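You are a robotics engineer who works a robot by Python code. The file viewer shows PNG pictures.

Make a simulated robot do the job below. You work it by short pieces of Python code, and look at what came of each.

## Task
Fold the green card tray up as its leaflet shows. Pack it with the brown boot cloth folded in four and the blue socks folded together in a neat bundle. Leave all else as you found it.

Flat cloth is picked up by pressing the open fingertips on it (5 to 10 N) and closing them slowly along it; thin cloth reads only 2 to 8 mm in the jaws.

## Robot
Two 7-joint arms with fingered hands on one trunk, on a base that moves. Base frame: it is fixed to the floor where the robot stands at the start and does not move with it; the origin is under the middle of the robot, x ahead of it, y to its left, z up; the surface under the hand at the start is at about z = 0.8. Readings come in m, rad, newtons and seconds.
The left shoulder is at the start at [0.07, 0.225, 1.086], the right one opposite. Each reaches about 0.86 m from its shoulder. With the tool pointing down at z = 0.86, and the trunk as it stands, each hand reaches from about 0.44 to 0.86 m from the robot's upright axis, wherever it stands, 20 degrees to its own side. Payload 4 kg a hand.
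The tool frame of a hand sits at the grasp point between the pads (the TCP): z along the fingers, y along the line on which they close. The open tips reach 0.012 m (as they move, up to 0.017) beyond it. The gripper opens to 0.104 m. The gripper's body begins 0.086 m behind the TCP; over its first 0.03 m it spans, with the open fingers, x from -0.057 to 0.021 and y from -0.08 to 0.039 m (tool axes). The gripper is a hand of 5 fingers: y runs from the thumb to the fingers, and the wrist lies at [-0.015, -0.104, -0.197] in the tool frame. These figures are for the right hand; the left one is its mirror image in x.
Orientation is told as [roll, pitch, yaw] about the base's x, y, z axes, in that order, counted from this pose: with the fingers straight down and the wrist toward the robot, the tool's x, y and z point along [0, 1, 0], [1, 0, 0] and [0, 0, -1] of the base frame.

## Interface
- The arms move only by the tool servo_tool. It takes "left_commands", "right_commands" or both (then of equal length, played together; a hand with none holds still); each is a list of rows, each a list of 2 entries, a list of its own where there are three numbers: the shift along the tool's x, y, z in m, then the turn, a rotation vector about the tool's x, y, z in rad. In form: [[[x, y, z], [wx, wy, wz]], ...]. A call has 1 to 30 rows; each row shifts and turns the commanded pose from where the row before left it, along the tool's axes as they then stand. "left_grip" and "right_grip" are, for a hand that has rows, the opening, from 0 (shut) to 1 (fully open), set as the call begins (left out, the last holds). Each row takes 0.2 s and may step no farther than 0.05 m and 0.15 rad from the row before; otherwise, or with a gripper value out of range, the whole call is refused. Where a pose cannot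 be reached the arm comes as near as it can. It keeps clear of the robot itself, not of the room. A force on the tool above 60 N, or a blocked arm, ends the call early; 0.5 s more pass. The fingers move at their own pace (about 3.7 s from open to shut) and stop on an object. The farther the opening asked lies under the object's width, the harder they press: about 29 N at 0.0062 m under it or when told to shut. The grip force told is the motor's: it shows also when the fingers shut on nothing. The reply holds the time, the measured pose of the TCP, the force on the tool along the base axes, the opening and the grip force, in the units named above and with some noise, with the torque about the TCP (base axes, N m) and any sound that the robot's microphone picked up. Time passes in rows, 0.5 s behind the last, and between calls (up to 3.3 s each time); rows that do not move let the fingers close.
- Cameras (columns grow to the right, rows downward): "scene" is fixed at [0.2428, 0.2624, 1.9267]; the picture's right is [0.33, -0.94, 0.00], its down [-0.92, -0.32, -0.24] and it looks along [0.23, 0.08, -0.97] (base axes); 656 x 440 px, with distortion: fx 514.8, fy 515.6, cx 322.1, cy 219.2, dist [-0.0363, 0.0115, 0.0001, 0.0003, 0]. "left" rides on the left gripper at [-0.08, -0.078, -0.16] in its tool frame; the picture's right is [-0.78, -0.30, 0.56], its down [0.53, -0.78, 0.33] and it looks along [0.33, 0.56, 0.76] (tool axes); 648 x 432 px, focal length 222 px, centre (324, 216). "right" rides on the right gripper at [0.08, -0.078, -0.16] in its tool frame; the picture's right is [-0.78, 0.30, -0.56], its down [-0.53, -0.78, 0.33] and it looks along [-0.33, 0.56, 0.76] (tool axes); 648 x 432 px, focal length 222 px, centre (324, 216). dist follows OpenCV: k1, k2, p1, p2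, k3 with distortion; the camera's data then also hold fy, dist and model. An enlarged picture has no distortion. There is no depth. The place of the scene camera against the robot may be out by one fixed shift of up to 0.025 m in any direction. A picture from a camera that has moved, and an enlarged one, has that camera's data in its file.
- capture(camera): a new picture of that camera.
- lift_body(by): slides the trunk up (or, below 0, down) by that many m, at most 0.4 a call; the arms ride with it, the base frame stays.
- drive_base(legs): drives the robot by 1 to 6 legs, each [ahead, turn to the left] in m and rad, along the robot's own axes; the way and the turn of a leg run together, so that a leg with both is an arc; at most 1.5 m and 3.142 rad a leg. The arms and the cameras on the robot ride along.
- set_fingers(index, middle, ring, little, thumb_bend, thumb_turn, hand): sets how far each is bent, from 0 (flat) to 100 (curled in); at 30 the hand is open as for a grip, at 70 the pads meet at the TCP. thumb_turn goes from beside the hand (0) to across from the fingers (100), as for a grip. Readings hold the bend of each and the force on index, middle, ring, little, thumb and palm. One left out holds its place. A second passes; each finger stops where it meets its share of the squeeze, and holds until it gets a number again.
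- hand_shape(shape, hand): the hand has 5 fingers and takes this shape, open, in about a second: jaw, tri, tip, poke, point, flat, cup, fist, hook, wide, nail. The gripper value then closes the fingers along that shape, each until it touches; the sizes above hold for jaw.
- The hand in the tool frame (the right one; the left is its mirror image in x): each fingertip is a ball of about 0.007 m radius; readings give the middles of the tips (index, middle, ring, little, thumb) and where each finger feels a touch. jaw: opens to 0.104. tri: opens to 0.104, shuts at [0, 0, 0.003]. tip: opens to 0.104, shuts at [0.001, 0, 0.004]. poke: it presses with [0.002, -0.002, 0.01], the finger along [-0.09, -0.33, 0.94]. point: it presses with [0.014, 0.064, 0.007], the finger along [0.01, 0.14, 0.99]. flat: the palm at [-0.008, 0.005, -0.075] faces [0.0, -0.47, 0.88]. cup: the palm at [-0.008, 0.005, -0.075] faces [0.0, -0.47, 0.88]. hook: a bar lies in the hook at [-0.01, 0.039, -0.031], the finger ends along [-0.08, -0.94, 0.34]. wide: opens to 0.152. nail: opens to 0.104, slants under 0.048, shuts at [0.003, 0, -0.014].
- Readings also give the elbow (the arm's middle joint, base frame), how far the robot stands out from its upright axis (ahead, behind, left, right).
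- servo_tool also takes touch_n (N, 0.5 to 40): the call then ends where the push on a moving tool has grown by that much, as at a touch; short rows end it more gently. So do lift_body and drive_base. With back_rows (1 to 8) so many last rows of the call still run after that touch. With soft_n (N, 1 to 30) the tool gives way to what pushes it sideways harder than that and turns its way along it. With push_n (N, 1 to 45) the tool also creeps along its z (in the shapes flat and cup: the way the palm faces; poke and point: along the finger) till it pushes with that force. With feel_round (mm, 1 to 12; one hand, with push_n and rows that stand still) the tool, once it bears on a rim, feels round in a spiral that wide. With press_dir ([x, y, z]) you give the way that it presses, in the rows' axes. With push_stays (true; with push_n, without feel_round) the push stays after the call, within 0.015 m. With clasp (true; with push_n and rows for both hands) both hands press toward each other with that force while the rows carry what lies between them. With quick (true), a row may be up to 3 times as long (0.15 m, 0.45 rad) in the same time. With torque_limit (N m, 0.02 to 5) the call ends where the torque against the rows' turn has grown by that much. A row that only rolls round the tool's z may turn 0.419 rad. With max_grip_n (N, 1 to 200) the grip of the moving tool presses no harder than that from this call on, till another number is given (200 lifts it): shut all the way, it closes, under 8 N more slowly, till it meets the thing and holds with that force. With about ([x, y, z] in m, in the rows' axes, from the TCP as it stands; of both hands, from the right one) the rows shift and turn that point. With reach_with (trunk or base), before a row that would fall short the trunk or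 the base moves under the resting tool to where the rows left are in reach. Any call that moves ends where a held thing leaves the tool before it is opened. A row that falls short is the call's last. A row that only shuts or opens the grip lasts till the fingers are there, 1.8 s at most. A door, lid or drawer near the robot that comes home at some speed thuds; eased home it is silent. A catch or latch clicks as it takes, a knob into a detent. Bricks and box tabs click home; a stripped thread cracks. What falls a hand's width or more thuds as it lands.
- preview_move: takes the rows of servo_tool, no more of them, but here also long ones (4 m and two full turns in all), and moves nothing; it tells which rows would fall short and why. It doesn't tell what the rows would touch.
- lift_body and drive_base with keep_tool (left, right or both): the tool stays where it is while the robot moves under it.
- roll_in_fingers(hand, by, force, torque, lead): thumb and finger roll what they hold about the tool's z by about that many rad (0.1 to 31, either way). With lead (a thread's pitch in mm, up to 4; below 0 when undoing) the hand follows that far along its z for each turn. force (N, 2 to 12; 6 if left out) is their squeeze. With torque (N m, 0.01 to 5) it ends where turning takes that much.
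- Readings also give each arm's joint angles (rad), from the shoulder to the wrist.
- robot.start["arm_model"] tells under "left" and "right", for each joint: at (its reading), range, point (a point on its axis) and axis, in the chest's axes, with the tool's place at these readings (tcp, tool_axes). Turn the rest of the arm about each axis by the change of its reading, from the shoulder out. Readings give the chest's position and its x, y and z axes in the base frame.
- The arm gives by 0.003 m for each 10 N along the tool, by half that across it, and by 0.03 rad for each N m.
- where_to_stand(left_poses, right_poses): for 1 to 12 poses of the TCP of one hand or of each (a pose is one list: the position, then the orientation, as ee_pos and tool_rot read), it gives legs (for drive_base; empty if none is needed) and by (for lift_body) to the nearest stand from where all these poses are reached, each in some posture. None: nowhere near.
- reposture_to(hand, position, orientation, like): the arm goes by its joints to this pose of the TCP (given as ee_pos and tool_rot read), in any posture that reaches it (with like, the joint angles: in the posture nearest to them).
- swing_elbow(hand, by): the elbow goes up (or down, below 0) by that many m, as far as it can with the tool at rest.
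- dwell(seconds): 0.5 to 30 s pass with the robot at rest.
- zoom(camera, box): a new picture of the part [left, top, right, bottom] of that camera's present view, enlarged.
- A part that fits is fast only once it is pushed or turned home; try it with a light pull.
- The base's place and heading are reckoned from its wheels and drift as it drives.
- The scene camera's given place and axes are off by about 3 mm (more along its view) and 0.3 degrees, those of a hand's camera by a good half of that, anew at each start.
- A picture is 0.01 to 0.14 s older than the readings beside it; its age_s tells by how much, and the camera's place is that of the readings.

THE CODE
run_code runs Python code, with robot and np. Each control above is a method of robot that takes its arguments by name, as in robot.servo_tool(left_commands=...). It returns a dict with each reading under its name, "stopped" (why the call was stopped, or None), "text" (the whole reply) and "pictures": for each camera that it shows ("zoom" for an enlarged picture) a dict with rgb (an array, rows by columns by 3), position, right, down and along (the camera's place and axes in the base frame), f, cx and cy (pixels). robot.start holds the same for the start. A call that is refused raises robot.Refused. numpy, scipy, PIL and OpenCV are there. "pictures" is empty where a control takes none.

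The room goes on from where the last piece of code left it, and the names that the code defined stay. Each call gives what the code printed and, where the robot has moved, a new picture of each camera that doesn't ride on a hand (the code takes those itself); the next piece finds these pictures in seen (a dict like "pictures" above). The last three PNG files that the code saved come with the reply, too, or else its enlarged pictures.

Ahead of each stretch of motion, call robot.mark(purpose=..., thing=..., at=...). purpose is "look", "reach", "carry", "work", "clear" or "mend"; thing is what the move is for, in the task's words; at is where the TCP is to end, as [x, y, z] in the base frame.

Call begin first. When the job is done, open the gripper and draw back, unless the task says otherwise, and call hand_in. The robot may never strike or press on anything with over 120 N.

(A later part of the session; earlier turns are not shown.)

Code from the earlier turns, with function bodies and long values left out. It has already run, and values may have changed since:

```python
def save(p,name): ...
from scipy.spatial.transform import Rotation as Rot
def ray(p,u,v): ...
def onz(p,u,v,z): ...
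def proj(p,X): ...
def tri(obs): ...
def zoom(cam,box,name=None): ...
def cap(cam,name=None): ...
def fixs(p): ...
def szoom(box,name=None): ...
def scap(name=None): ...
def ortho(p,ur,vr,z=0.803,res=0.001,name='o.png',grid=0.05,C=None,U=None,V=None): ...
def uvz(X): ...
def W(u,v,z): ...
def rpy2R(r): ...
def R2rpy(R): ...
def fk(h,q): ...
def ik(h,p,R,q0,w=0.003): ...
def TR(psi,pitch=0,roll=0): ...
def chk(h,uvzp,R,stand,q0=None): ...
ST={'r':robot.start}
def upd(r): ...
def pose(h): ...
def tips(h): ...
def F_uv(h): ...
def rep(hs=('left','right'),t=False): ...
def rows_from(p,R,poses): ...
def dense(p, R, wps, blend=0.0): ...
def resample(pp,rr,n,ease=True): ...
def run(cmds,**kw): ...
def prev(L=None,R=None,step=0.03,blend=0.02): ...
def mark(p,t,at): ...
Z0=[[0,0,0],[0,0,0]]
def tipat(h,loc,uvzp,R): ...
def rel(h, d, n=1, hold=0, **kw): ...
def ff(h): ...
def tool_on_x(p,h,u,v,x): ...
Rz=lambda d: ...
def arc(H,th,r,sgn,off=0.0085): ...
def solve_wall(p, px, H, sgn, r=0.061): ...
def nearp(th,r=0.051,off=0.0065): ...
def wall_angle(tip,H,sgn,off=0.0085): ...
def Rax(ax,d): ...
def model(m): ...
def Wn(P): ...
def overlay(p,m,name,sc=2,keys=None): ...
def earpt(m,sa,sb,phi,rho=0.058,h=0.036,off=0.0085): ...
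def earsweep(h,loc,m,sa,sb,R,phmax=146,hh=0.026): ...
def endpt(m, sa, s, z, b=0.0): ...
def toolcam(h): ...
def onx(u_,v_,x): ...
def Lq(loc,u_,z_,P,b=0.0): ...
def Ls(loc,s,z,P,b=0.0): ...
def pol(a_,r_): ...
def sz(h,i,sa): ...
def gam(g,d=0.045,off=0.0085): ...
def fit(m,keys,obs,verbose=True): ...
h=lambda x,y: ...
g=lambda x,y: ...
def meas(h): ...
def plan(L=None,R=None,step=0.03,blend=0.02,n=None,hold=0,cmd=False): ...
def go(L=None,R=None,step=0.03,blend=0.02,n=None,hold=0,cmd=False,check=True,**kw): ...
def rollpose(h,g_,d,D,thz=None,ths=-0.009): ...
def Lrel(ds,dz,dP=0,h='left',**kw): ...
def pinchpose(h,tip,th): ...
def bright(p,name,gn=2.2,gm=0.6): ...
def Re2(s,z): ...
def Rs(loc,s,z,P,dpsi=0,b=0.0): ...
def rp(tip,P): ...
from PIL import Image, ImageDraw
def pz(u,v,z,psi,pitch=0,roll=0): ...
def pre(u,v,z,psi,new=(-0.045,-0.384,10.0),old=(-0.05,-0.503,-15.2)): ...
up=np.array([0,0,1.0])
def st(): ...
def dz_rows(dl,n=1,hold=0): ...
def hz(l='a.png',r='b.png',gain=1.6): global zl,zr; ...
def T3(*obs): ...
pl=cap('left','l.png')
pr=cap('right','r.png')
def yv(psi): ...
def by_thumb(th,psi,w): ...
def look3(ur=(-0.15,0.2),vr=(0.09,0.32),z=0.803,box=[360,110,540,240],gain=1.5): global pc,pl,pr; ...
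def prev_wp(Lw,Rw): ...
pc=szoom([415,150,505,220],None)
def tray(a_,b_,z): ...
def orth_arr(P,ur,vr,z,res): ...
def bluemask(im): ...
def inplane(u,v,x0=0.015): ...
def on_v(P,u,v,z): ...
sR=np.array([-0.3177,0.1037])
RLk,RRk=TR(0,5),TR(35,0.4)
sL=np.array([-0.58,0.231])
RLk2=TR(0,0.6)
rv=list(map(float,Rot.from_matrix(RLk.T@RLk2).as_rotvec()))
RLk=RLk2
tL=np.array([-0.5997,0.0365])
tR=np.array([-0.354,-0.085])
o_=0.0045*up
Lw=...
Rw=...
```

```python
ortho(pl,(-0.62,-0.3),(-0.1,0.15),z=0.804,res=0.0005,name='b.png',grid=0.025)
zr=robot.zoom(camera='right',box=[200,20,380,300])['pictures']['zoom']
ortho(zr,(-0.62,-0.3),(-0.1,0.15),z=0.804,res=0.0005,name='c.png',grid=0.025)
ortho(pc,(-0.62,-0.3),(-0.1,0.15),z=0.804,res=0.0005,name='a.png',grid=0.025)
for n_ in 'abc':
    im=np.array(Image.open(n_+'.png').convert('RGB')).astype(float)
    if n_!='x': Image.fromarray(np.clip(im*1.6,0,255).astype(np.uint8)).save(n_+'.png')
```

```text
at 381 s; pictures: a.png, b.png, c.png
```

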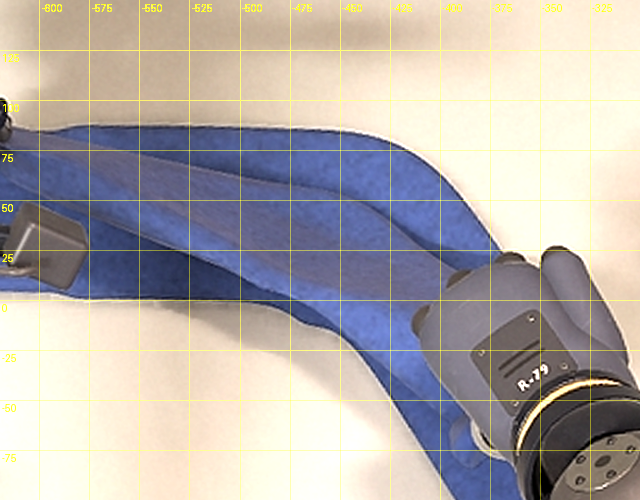

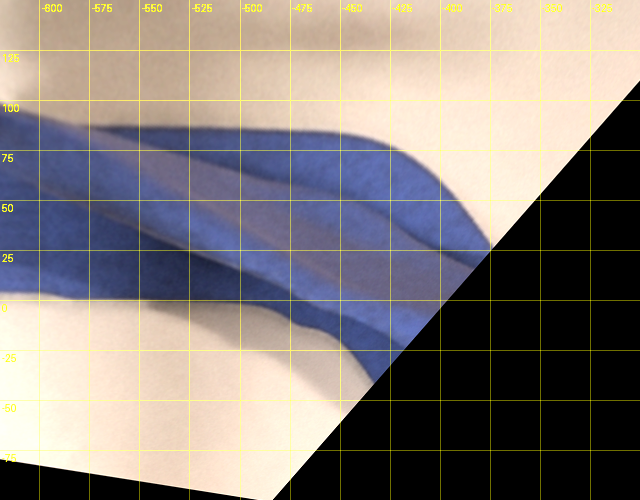

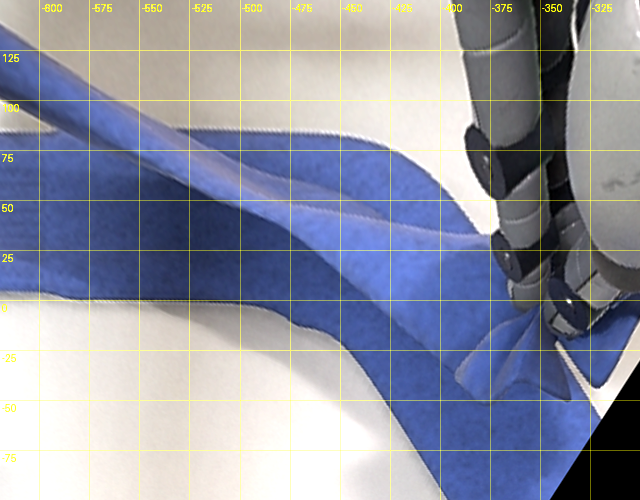

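```python
mark('carry','blue socks',W(-0.582,0.10,0.912))
Lw=[(W(-0.596,0.072,0.932),RLk),(W(-0.578,0.108,0.932),RLk),(W(-0.582,0.10,0.912),RLk)]
Rw=[(W(-0.348,-0.045,0.934),RRk),(W(-0.326,0.0,0.934),RRk),(W(-0.331,-0.010,0.912),RRk)]
go(Lw,Rw,step=0.011,blend=0.012,hold=1); st()
def sock_look(ur=(-0.66,-0.26),vr=(-0.19,0.15),z=0.804,cams='s'):
    global pl,pr,pc
    pl=robot.capture(camera='left')['pictures']['left']; pr=robot.capture(camera='right')['pictures']['right']
    pc=szoom([130,160,340,340],None)
    for P,n_,k in ((pc,'a.png','s'),(pl,'b.png','l'),(pr,'c.png','r')):
        if k in cams:
            Q=dict(P); Q['rgb']=np.clip(np.array(P['rgb']).astype(float)*1.45,0,255).astype(np.uint8)
            ortho(Q,ur,vr,z=z,res=0.0005,name=n_,grid=0.05)
        elif k!='s': bright(P,n_,1.5)
sock_look(cams='sl')
```

```text
left [-0.5828  0.1006  0.9119] w 0.0 gf 20.2 F [0.1, 0.5, 1.0] ff [0.0, 0.0, 0.0, 0.0, 0.0, 0.0]
right [-0.3304 -0.0106  0.9124] w 0.0 gf 19.7 F [-0.9, -0.2, 1.1] ff [0.1, 0.0, 0.0, 0.0, 0.0, 0.1]
stopped None heard None t 384.4
at 385 s; pictures: scene, a.png, b.png, c.png
```

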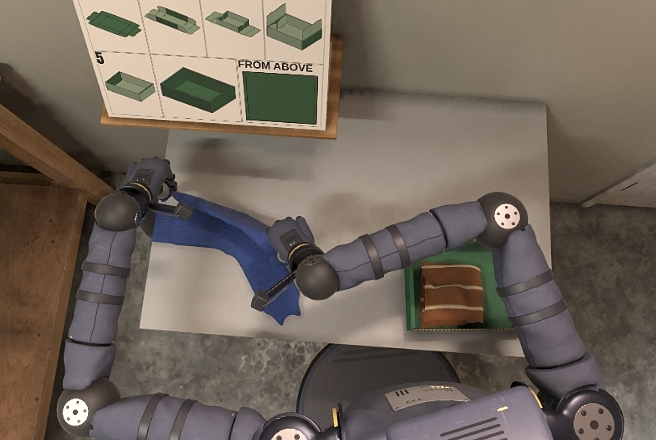

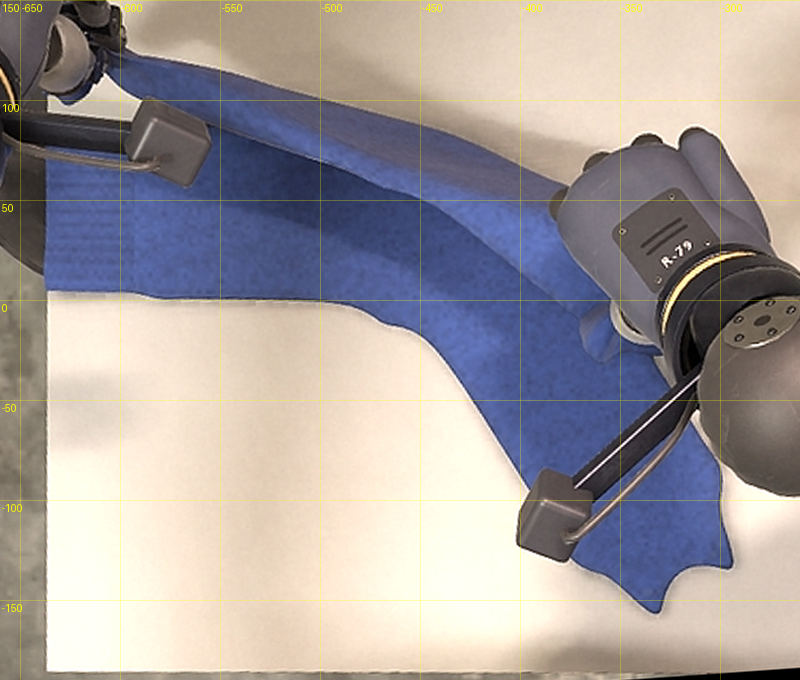

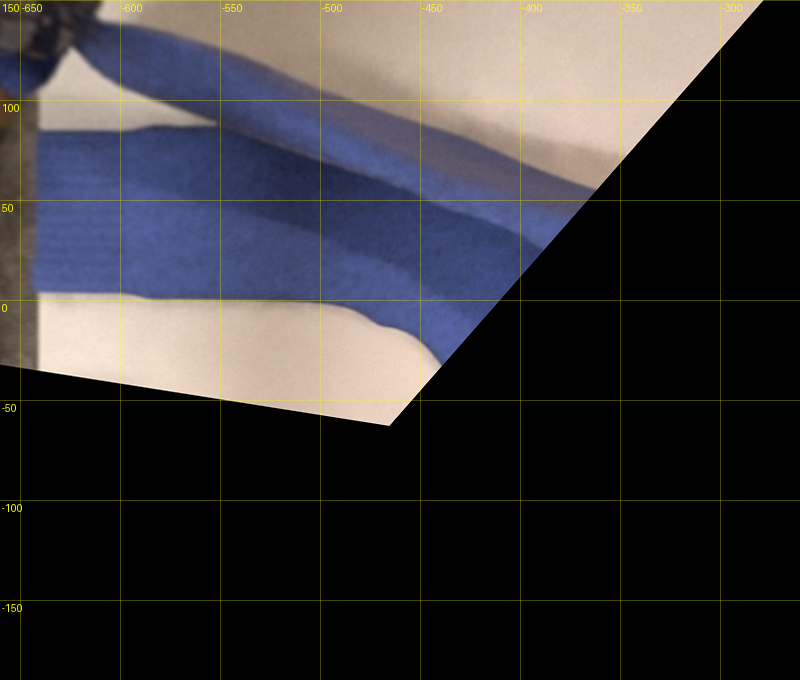

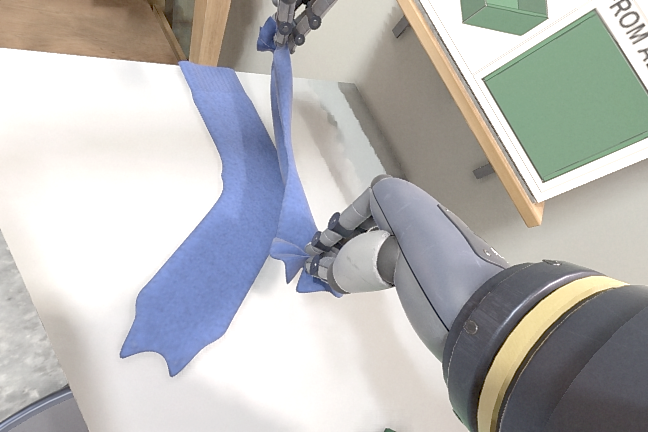

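```python
aL=np.array([-0.582,0.10]); aR=np.array([-0.331,-0.010])
tL=np.array([-0.598,0.0365]); tR=np.array([-0.352,-0.087])
mark('carry','blue socks',W(*tL,0.818))
fr=[(0.5,0.884),(0.82,0.855),(1.04,0.832),(1.0,0.818)]
go([(W(*(aL+(tL-aL)*f_),z),RLk) for f_,z in fr],[(W(*(aR+(tR-aR)*f_),z),RRk) for f_,z in fr],step=0.011,blend=0.008,hold=1,cmd=True); st()
sock_look()
```

```text
left [-0.5985  0.0363  0.8182] w 0.0 gf 20.3 F [0.1, -0.4, 2.3] ff [0.1, 0.0, 0.0, 0.0, 0.0, 0.0]
right [-0.351  -0.0876  0.8188] w 0.0 gf 20.1 F [-2.4, -0.4, 0.5] ff [0.0, 0.1, 0.0, 0.0, 0.0, 0.1]
stopped None heard None t 387.8
at 388 s; pictures: scene, a.png, b.png, c.png
```

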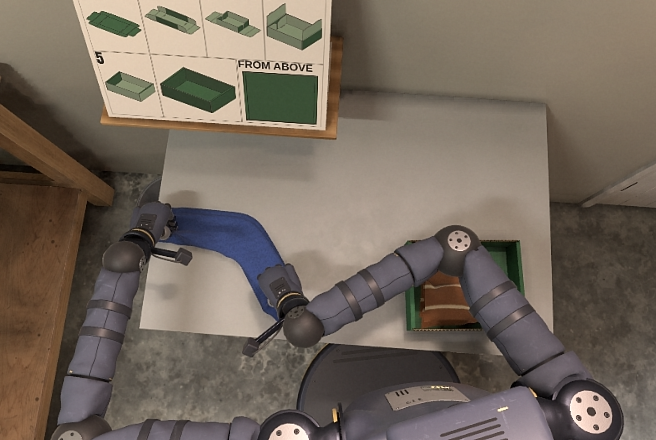

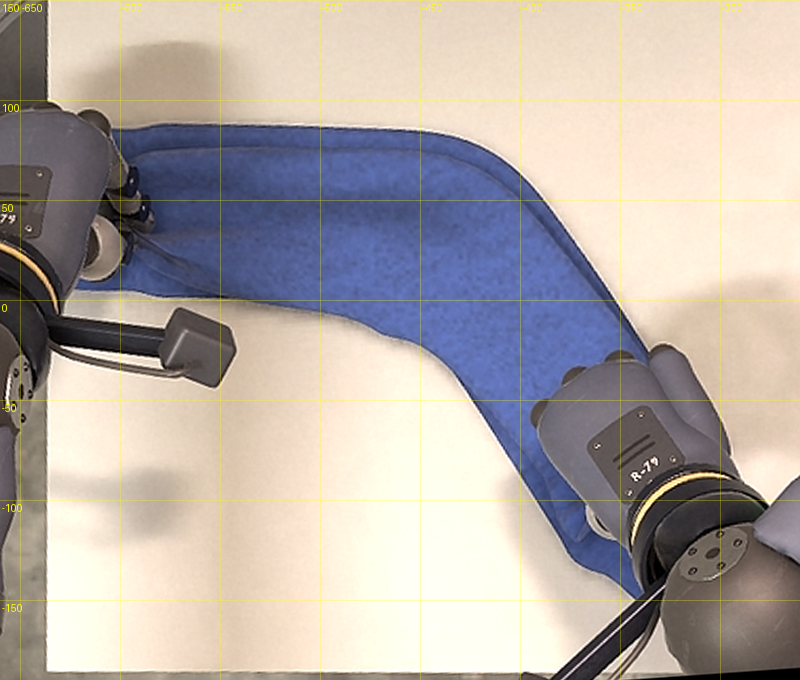

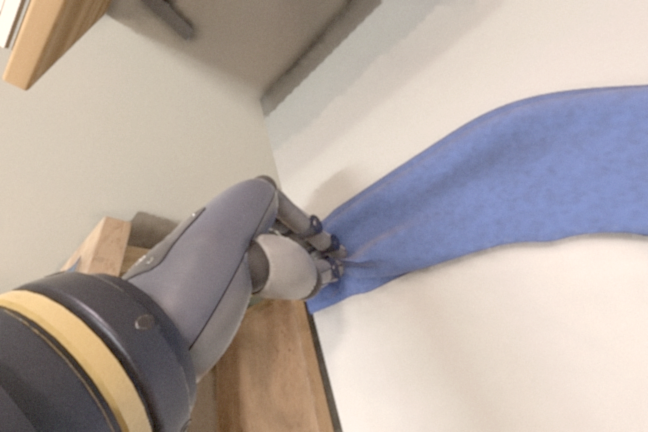

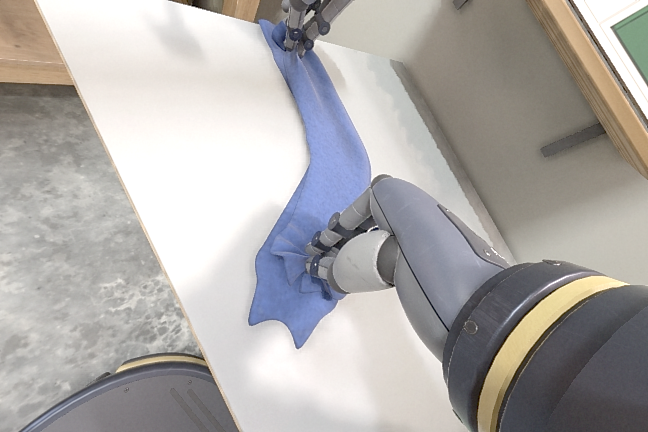

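```python
mark('work','blue socks',W(*tL,0.814))
go([(W(*tL,0.8125),RLk)],[(W(*tR,0.8115),RRk)],n=2,hold=1,cmd=True); st()
rl=[[[0,-0.0006,0.0002],[0,0,0]]]*9; rr=[[[0,-0.0025,0.0002],[0,0,0]]]*9
upd(robot.servo_tool(left_commands=rl,right_commands=rr,left_grip=0.47,right_grip=0.47,push_n=5)); st()
sock_look()
```

```text
left [-0.5984  0.0366  0.8154] w 0.0 gf 20.1 F [-0.9, 0.3, 6.1] ff [0.0, 0.0, 0.0, 0.0, 0.0, 0.1]
right [-0.3513 -0.088   0.8149] w 0.0 gf 20.2 F [-0.2, -1.5, 4.8] ff [0.1, 0.0, 0.0, 0.1, 0.1, 0.0]
stopped None heard None t 389.1
left [-0.5975  0.0333  0.8144] w 0.0479 gf 0.0 F [2.1, -0.4, 5.8] ff [0.0, 0.0, 0.1, 0.0, 0.1, 0.0]
right [-0.3385 -0.105   0.8136] w 0.0374 gf 1.4 F [2.8, 1.6, 6.8] ff [0.0, 0.1, 0.1, 0.1, 0.1, 0.0]
stopped None heard None t 391.4
at 392 s; pictures: scene, a.png, b.png, c.png
```

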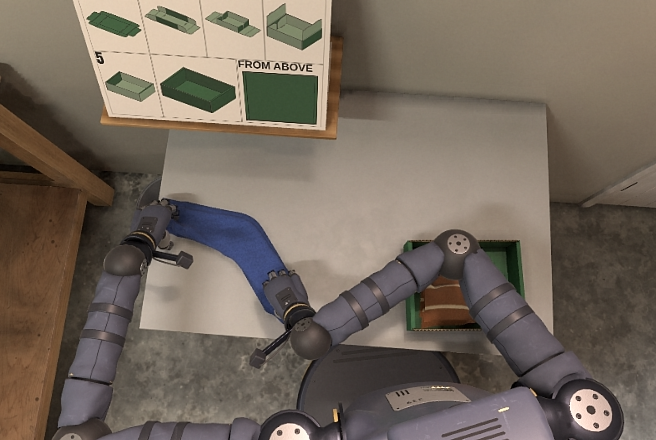

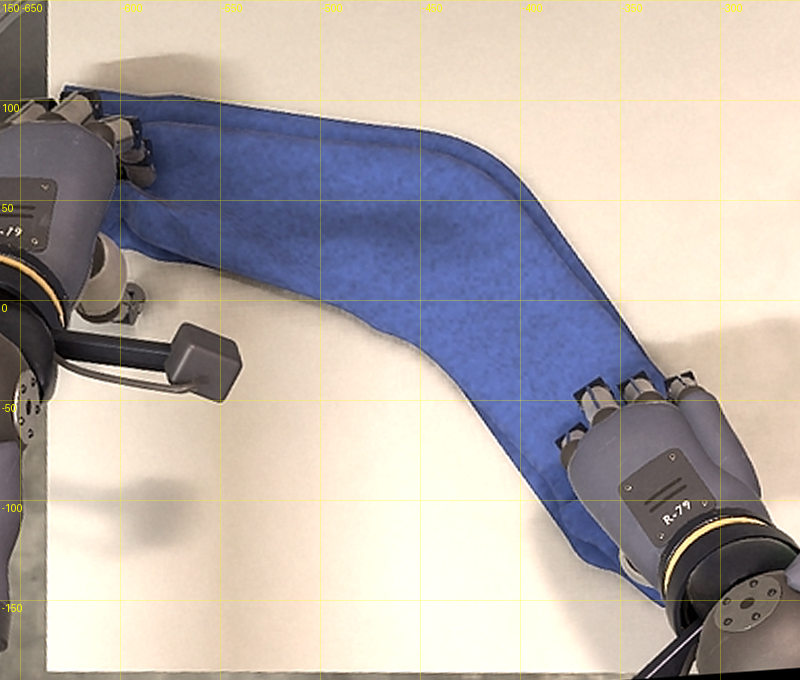

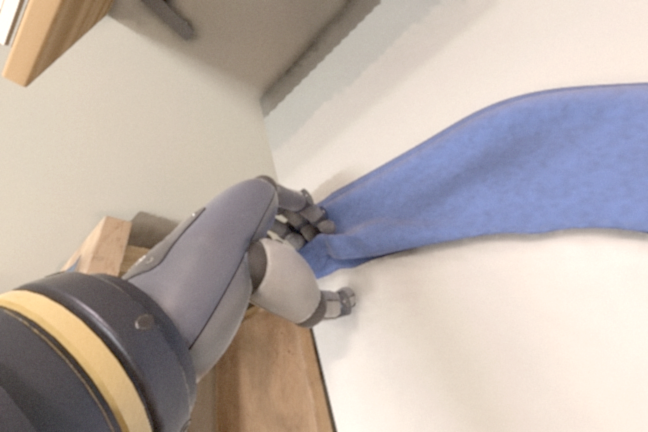

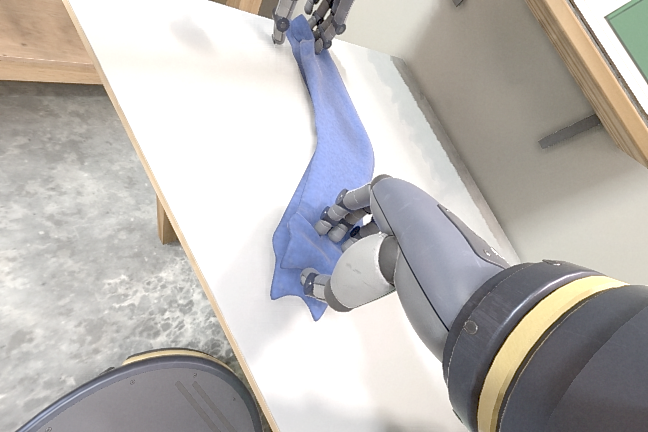

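```python
hT=np.array([-0.441,0.022]); RRh=TR(60,0.4)
mark('reach','blue socks',W(*hT,0.845))
pL,RL=meas('left'); pR,RR=meas('right')
go([(pL+up*0.045,RL),(W(-0.59,-0.03,0.89),TR(-25,0.4))],[(pR+up*0.04+o_,RR),(W(*hT,0.845)+o_,RRh)],step=0.022,blend=0.012); st()
sock_look(cams='slr')
```

```text
Traceback (most recent call last):
  File "code150", line 4, in <module>
    go([(pL+up*0.045,RL),(W(-0.59,-0.03,0.89),TR(-25,0.4))],[(pR+up*0.04+o_,RR),(W(*hT,0.845)+o_,RRh)],step=0.022,blend=0.012); st()
    ~~^^^^^^^^^^^^^^^^^^^^^^^^^^^^^^^^^^^^^^^^^^^^^^^^^^^^^^^^^^^^^^^^^^^^^^^^^^^^^^^^^^^^^^^^^^^^^^^^^^^^^^^^^^^^^^^^^^^^^^^^
  File "code62", line 25, in go
    if 'every row' not in t: raise RuntimeError(t)
                             ^^^^^^^^^^^^^^^^^^^^^
RuntimeError: right hand would fall short: row 10, 11 (row 10: the arm would meet the robot's body; short by 0.015 m and 0.035 rad; no clear posture reaches the last pose from here; it does with the tool turned by [0.07, 0.262, 0.0] rad about the base axes; with reach_with the robot looks for a place from which the rows are in reach)
left fingertips at the last pose, as now bent (base frame): [[0.343, 0.634, 0.884], [0.346, 0.651, 0.883], [0.35, 0.666, 0.886], [0.355, 0.682, 0.898], [0.282, 0.651, 0.884]]
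right fingertips at the last pose, as now bent (base frame): [[0.404, 0.542, 0.841], [0.421, 0.541, 0.842], [0.435, 0.53, 0.845], [0.45, 0.528, 0.857], [0.398, 0.493, 0.842]]
at 392 s; pictures: scene
```

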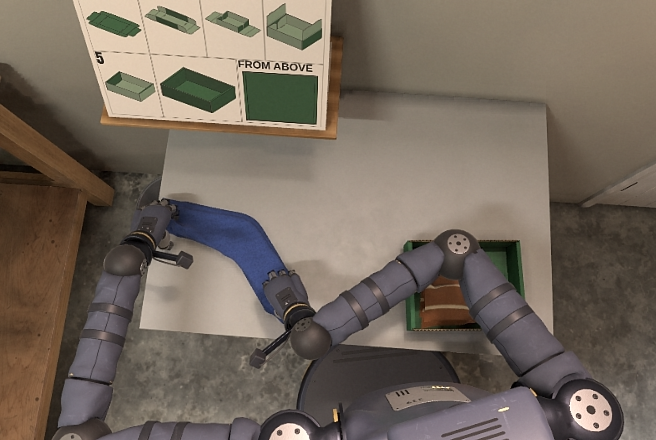

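```python
pL,RL=meas('left'); pR,RR=meas('right')
for psi in (50,60,70,80):
    Lw=[(pL+up*0.045,RL),(W(-0.62,-0.05,0.9),TR(-35,0.4)),(W(-0.62,-0.05,0.9),TR(-35,0.4)),(W(-0.62,-0.05,0.9),TR(-35,0.4))]
    Rw=[(pR+up*0.04,RR),(W(*hT,0.845),TR(psi,0.4)),(W(*hT,0.812),TR(psi,0.4)),(W(-0.40,0.02,1.04),TR(psi,0.4))]
    print('R',psi,prev_wp(Lw,Rw).split('\n')[0][:330])
for psi in (-120,-110,-100):
    Rw=[(pR+up*0.04,RR)]+[(W(-0.1,-0.0,0.92),TR(45,0.4))]*5
    Lw=[(pL+up*0.045,RL),(W(-0.5,0.02,0.86),TR(-60,0.4)),(W(*hT,0.845),TR(psi,0.4)),(W(*hT,0.812),TR(psi,0.4)),(W(-0.40,0.02,1.04),TR(psi+20,0.4)),(W(-0.25,0.02,0.82),TR(psi+20,0.4))]
    print('L',psi,prev_wp(Lw,Rw).split('\n')[0][:330])
print(robot.where_to_stand(right_poses=[pz(*hT,0.812,60),pz(-0.40,0.02,1.04,60),pz(-0.2,0.0,0.82,60)])['text'])
```

```text
R 50 right hand would fall short: row 2, 3, 4 (row 2: the arm would meet the robot's body; short by 0.053 m and 0.087 rad; another posture of the arm reaches the last pose; with reach_with the robot looks for a place from which the rows are in reach)
R 60 right hand would fall short: row 2, 3, 4 (row 2: the arm would meet the robot's body; short by 0.026 m and 0.07 rad; another posture of the arm reaches the last pose; with reach_with the robot looks for a place from which the rows are in reach)
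R 70 right hand would fall short: row 2, 3 (row 2: the arm would meet the robot's body; short by 0.01 m and 0.035 rad; another posture of the arm reaches the last pose; with reach_with the robot looks for a place from which the rows are in reach)
R 80 right hand would fall short: row 2, 3 (row 2: the arm would meet the robot's body; short by 0.007 m and 0.035 rad; another posture of the arm reaches the last pose; with reach_with the robot looks for a place from which the rows are in reach)
L -120 every row is in reach
L -110 every row is in reach
L -100 every row is in reach
legs: [[0.0, -1.571], [-0.075, 0.0], [0.0, 1.571]]
by: 0.0
at 392 s; pictures: scene
```

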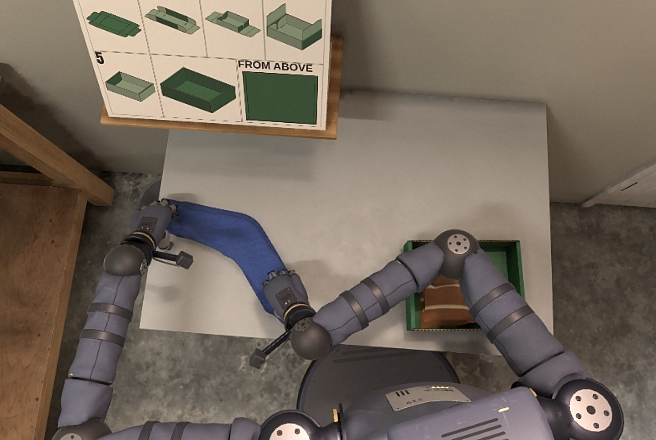

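```python
Rpark=(W(0.16,0.16,0.93),TR(45,0.4))
for psi in (4,-10,-25):
  for sgn in (1,-1):
    Lw=[(pL+up*0.045,RL),(W(-0.30,0.01,0.85),TR(-97,0.4)),(W(-0.30,0.01,0.99),TR(-97,0.4)),(tray(0.068,sgn*0.14,0.98),TR(psi,0.4)),(tray(0.068,sgn*0.14,0.92),TR(psi,0.4)),(tray(0.068,0,0.88),TR(psi,0.4)),(tray(0.068,-sgn*0.035,0.825),TR(psi,0.4))]
    Rw=[(pR+up*0.04,RR)]+[(W(0.33,0.1,0.95),TR(20,0.4))]*6
    print('L',psi,sgn,prev_wp(Lw,Rw).split('\n')[0][:300])
```

```text
L 4 1 left hand would fall short: row 6, 7 (row 6: the arm would meet the robot's body; short by 0.037 m and 0.0 rad; no clear posture reaches the last pose from here; it does with the base -0.1 m ahead and 0.0 to the left and the trunk moved by -0.15; with reach_with the robot looks for a place from whic
L 4 -1 left hand would fall short: row 4, 5, 6, 7 (row 4: the arm would meet the robot's body; short by 0.146 m and 0.541 rad; the last pose is in reach with the trunk moved by -0.15 m; with reach_with the robot looks for a place from which the rows are in reach)
L -10 1 left hand would fall short: row 7 (row 7: the arm would meet the robot's body; short by 0.004 m and 0.0 rad; no clear posture reaches the last pose from here; it does with the base -0.1 m ahead and 0.0 to the left and the trunk moved by -0.15; with reach_with the robot looks for a place from which t
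L -10 -1 left hand would fall short: row 4, 5, 6 (row 4: the arm would meet the robot's body; short by 0.13 m and 0.419 rad; the last pose is in reach with the trunk moved by -0.15 m; with reach_with the robot looks for a place from which the rows are in reach)
L -25 1 right hand would fall short: row 2, 3, 4 (row 2: joint 4 at its end (1 is at the shoulder); short by 0.412 m and 0.157 rad; another posture of the arm reaches the last pose; with reach_with the robot looks for a place from which the rows are in reach)
L -25 -1 left hand would fall short: row 4, 5, 6 (row 4: the arm would meet the robot's body; short by 0.11 m and 0.279 rad; the last pose is in reach with the trunk moved by -0.15 m; with reach_with the robot looks for a place from which the rows are in reach)
at 392 s; pictures: scene
```

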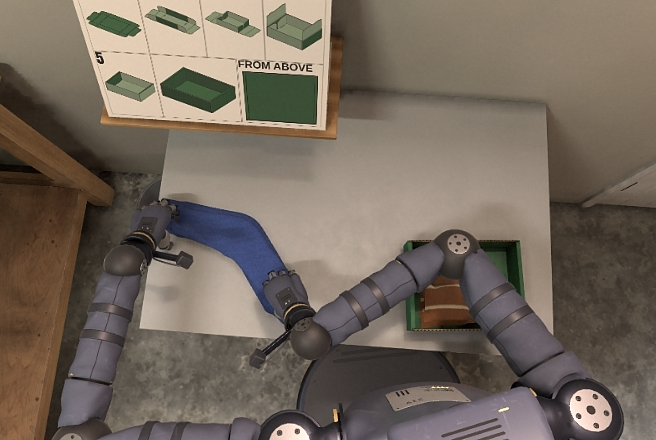

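```python
RLh=TR(-120,0.4)
mark('reach','blue socks',W(*hT,0.845))
Lw=[(pL+up*0.045,RL),(W(-0.51,0.02,0.865),TR(-60,0.4)),(W(*hT,0.845)+0.003*up,RLh)]
Rw=[(pR+up*0.06,RR),(W(-0.15,0.02,0.93),TR(50,0.4)),(W(0.27,0.05,0.95),TR(80,0.4))]
go(Lw,Rw,step=0.034,blend=0.02); st()
sock_look(cams='sl')
```

```text
left [-0.4424  0.0213  0.8448] w 0.0482 gf 0.1 F [-0.4, 1.5, -0.7] ff [0.1, 0.0, 0.1, 0.0, 0.0, 0.0]
right [0.2691 0.0519 0.9501] w 0.0472 gf 0.1 F [-2.2, 1.3, 0.4] ff [0.0, 0.0, 0.1, 0.0, 0.0, 0.0]
stopped None heard None t 397.5
at 398 s; pictures: scene, a.png, b.png, c.png
```

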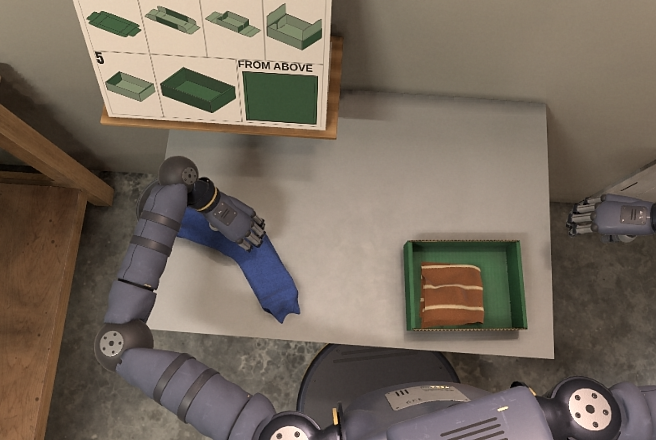

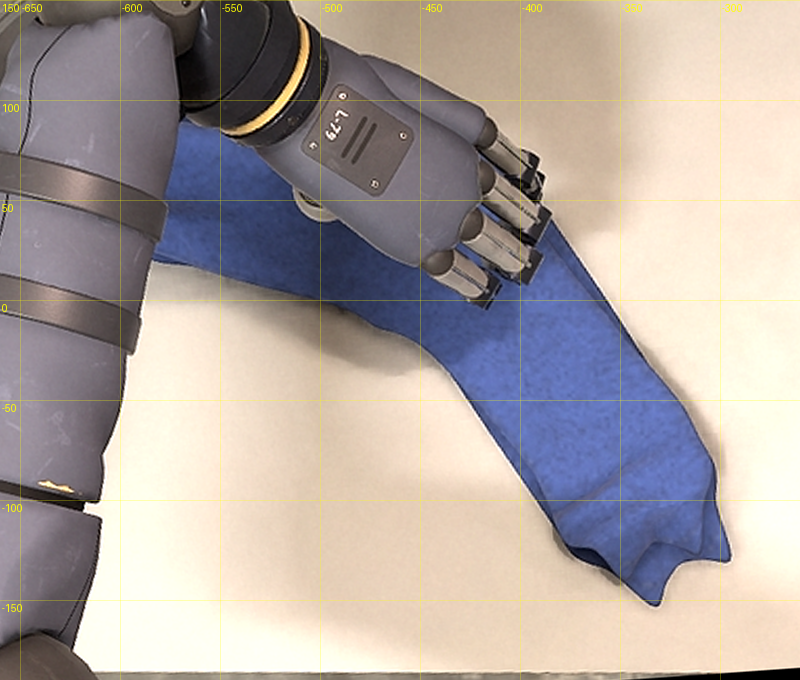

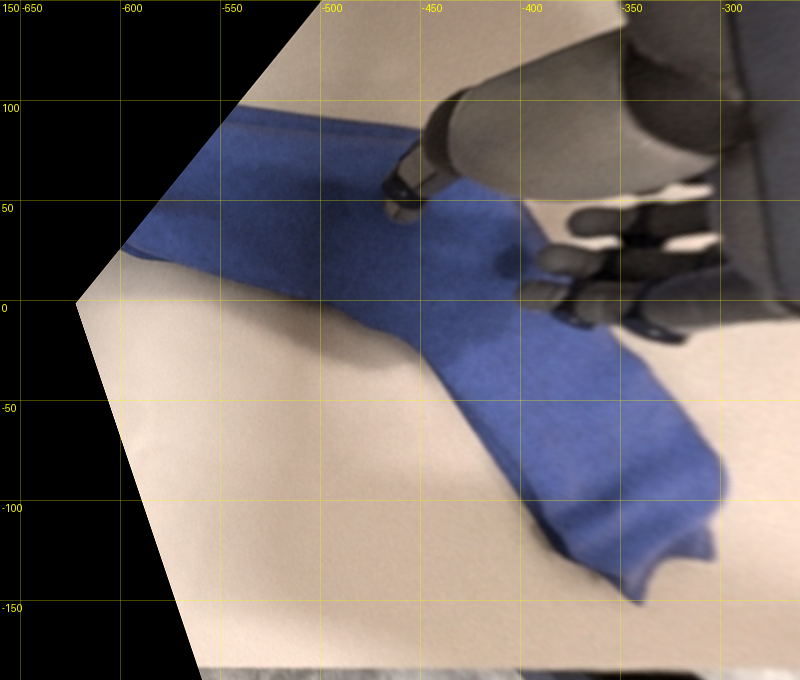

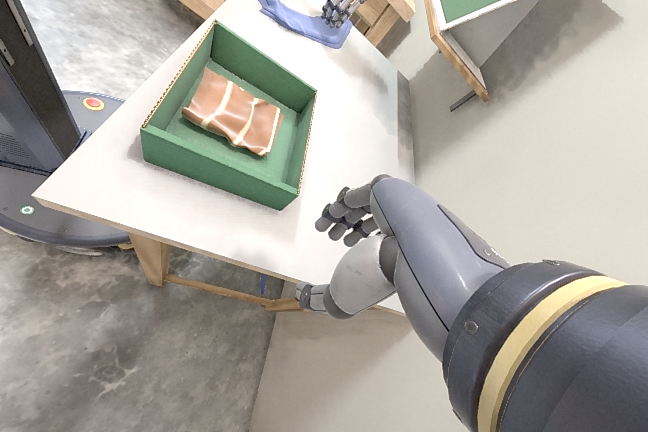

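```python
hT=np.array([-0.4366,0.0257]); RLh=TR(-123,0.4)
mark('reach','blue socks',W(*hT,0.813))
go([(W(*hT,0.825),RLh),(W(*hT,0.809),RLh)],None,step=0.009,blend=0.004,hold=2,left_grip=0.44); st()
mark('work','blue socks',W(*hT,0.813))
upd(robot.servo_tool(left_commands=[Z0]*10,left_grip=0,push_n=8,max_grip_n=20)); st()
sock_look(cams='s')
```

```text
left [-0.4356  0.0258  0.8145] w 0.0461 gf 0.0 F [-2.63, 1.35, 13.46] ff [0.0, 0.0, 0.0, 0.0, 0.1, 0.1]
right [0.2699 0.051  0.95  ] w 0.0472 gf 0.1 F [-2.33, 0.36, 0.71] ff [0.0, 0.0, 0.1, 0.1, 0.1, 0.0]
stopped None heard None t 399.6
left [-0.4356  0.0254  0.8157] w 0.0 gf 20.1 F [-0.95, 1.68, 7.83] ff [0.0, 0.0, 0.0, 0.0, 0.0, 0.0]
right [0.2696 0.0514 0.9502] w 0.0472 gf 0.1 F [-2.54, -0.12, 0.57] ff [0.0, 0.0, 0.1, 0.1, 0.0, 0.0]
stopped None heard None t 404.2
at 404 s; pictures: scene, a.png, b.png, c.png
```

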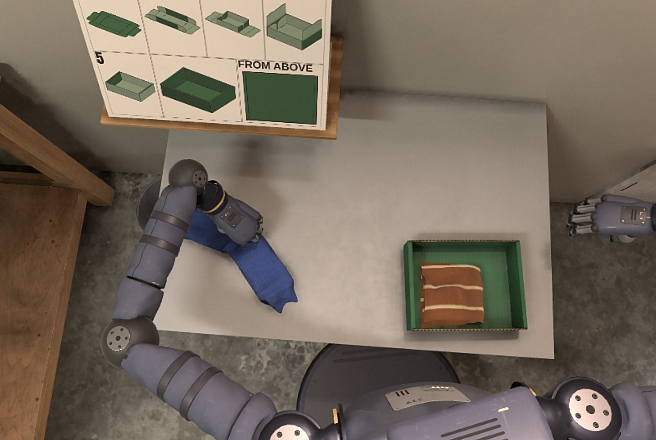

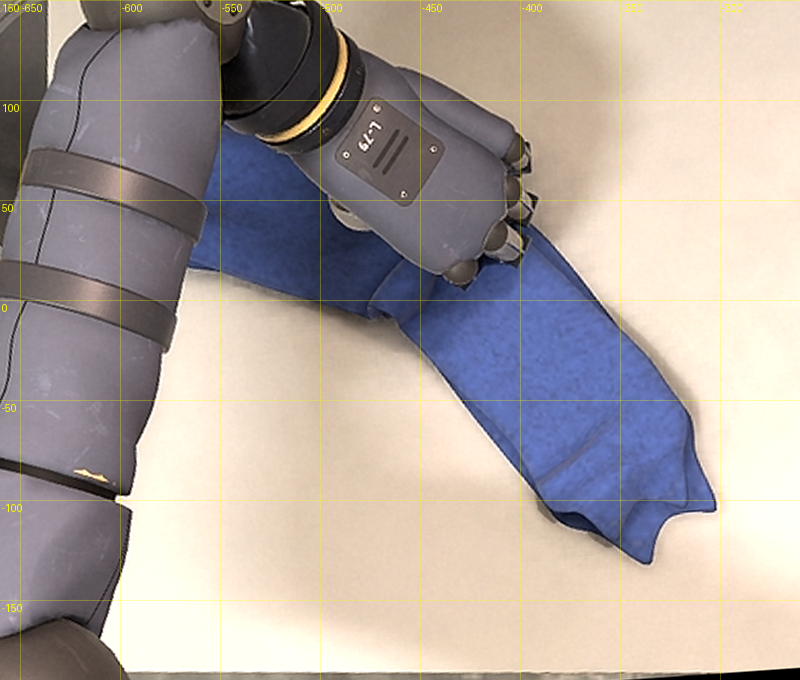

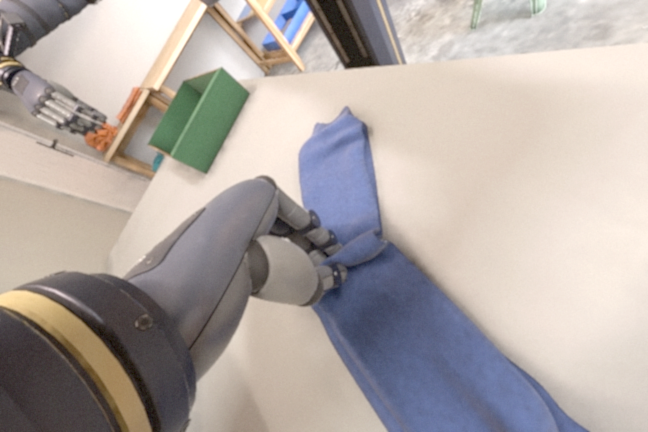

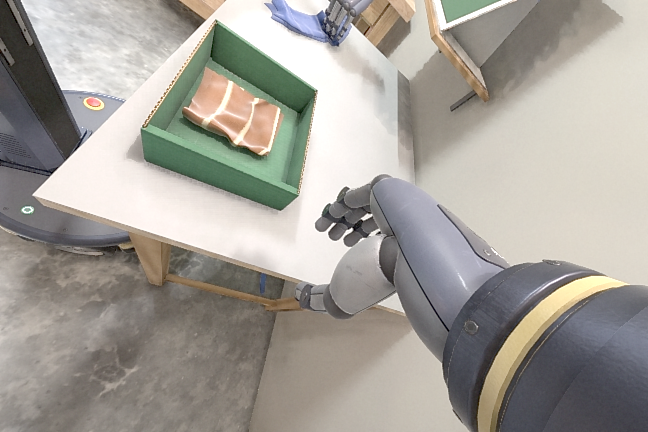

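```python
mark('carry','blue socks',W(-0.445,0.015,1.035))
go([(W(-0.44,0.02,0.92),RLh),(W(-0.445,0.015,1.04),RLh)],None,step=0.017,blend=0.02,hold=3); st()
sock_look(cams='')
bright(pc,'a.png',1.4)
zr=robot.zoom(camera='right',box=[240,0,400,90])['pictures']['zoom']; bright(zr,'c.png',1.4)
```

```text
left [-0.4455  0.0163  1.0368] w 0.0 gf 19.9 F [0.64, 0.0, -1.39] ff [0.0, 0.1, 0.0, 0.0, 0.0, 0.0]
right [0.2693 0.0521 0.9501] w 0.0472 gf 0.1 F [-1.94, -0.35, 1.14] ff [0.1, 0.0, 0.0, 0.1, 0.0, 0.1]
stopped None heard None t 408.1
at 409 s; pictures: scene, b.png, a.png, c.png
```

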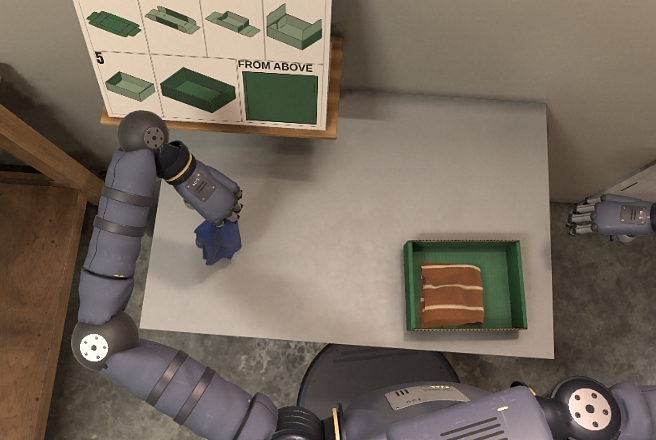

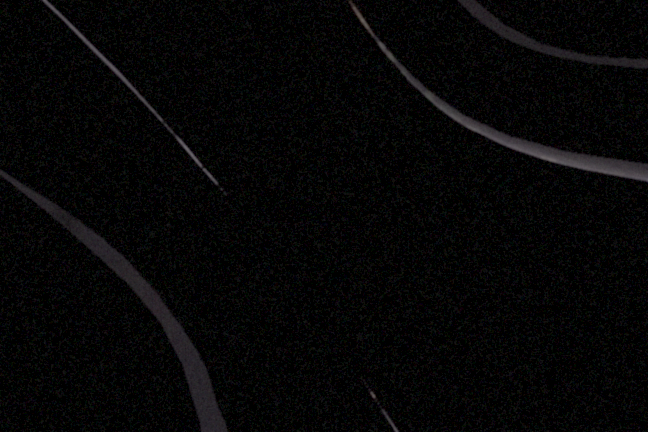

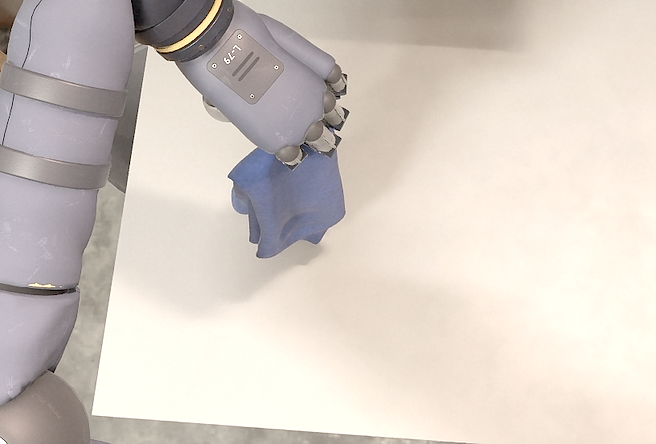

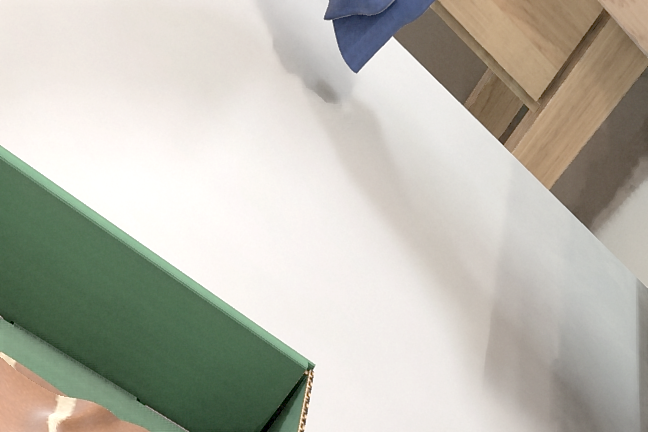

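```python
pc=szoom([175,200,275,280],None); bright(pc,'a.png',1.9)
for uv in [(215,383),(345,340),(400,285),(170,150)]:
    print(uv,[np.round(uvz(onz(pc,*uv,z))[:2],3) for z in (0.83,0.87,1.0)])
print('right cam tip',[np.round(uvz(onz(zr,357,73,z)),3) for z in (0.82,0.83,0.84)])
print(ST['r']['left_joint angles'],ST['r']['left_wrist_torque'])
```

```text
(215, 383) [array([-0.505, -0.052]), array([-0.495, -0.057]), array([-0.464, -0.074])]
(345, 340) [array([-0.457, -0.032]), array([-0.449, -0.037]), array([-0.423, -0.057])]
(400, 285) [array([-0.438, -0.009]), array([-0.431, -0.015]), array([-0.407, -0.037])]
(170, 150) [array([-0.534,  0.039]), array([-0.524,  0.03 ]), array([-0.489,  0.003])]
right cam tip [array([-0.488,  0.017,  0.82 ]), array([-0.46 ,  0.015,  0.83 ]), array([-0.431,  0.013,  0.84 ])]
[1.881, 0.969, -1.59, 1.335, 2.372, -2.011, -1.689] [-0.02, 0.13, -0.11]
at 409 s; pictures: a.png
```

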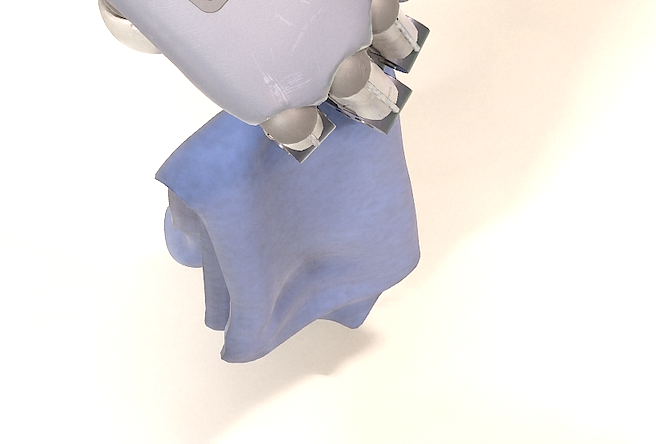

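```python
RLh=TR(-106,0.4)
mark('work','blue socks',W(-0.2,0.035,0.826))
Lw=[(W(-0.41,0.012,1.015),TR(-112,0.4)),(W(-0.36,0.015,0.985),RLh),(W(-0.225,0.032,0.85),RLh),(W(-0.2,0.035,0.826),RLh)]
go(Lw,None,step=0.017,blend=0.02,hold=1,cmd=True); st()
sock_look(ur=(-0.5,-0.1),vr=(-0.12,0.15),cams='s')
```

```text
left [-0.1999  0.0354  0.8231] w 0.0 gf 19.5 F [-0.4, 2.6, 1.0] ff [0.0, 0.0, 0.1, 0.0, 0.0, 0.0]
right [0.2693 0.0521 0.9498] w 0.0472 gf 0.1 F [-0.6, -0.7, 0.0] ff [0.0, 0.0, 0.1, 0.0, 0.1, 0.0]
stopped None heard None t 413.4
at 413 s; pictures: scene, a.png, b.png, c.png
```

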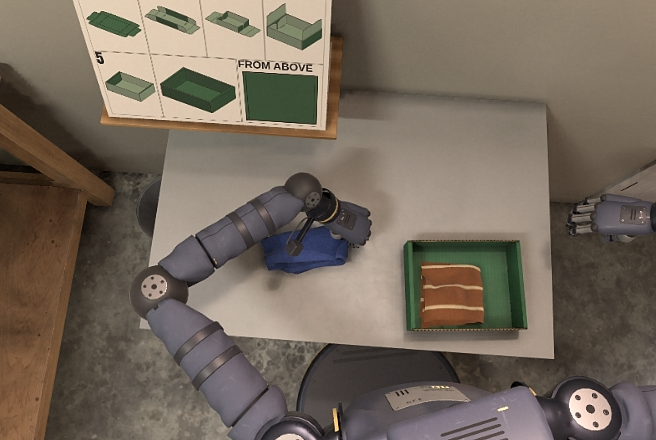

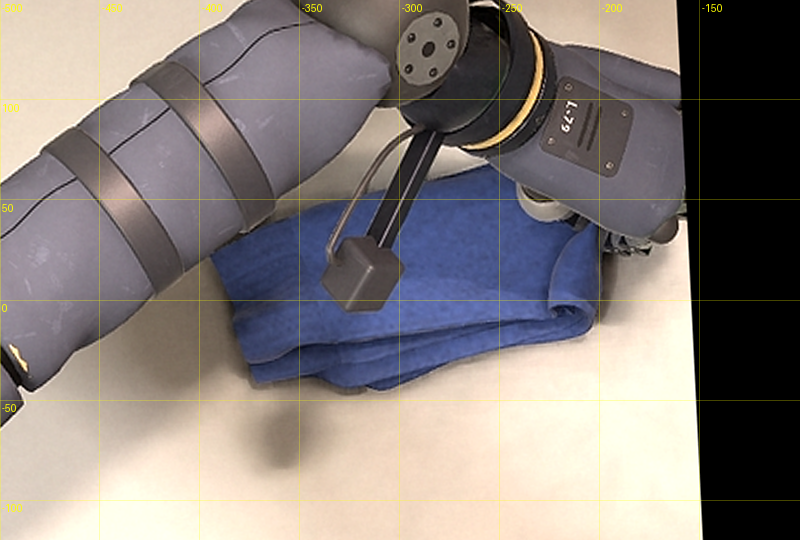

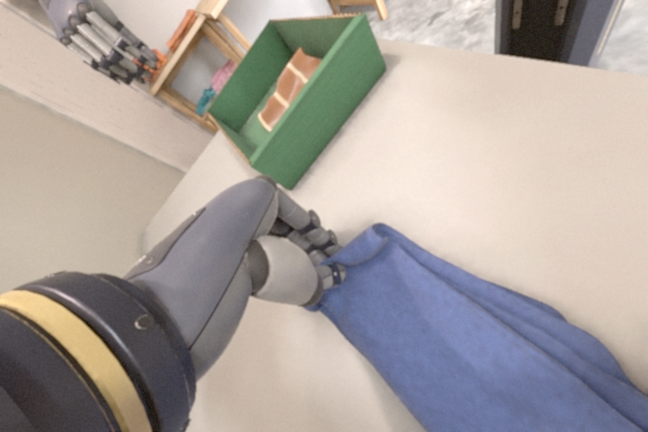

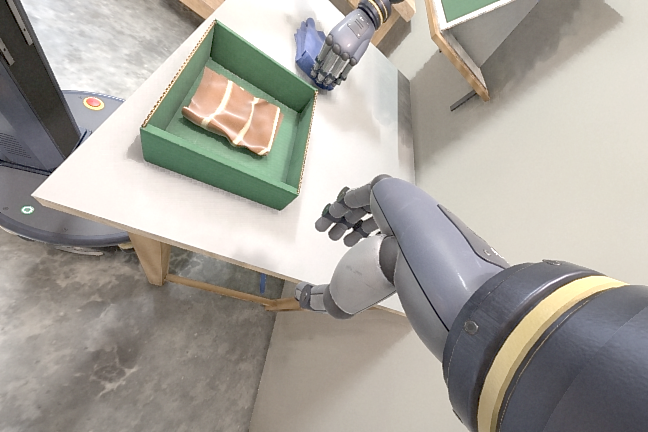

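```python
zr=robot.zoom(camera='right',box=[270,5,370,95])['pictures']['zoom']; bright(zr,'c.png',1.5)
pc=szoom([250,210,370,290],None); bright(pc,'a.png',1.9)
zl=robot.zoom(camera='left',box=[300,200,648,432])['pictures']['zoom']; bright(zl,'b.png',1.6)
```

```text
at 413 s; pictures: c.png, a.png, b.png
```

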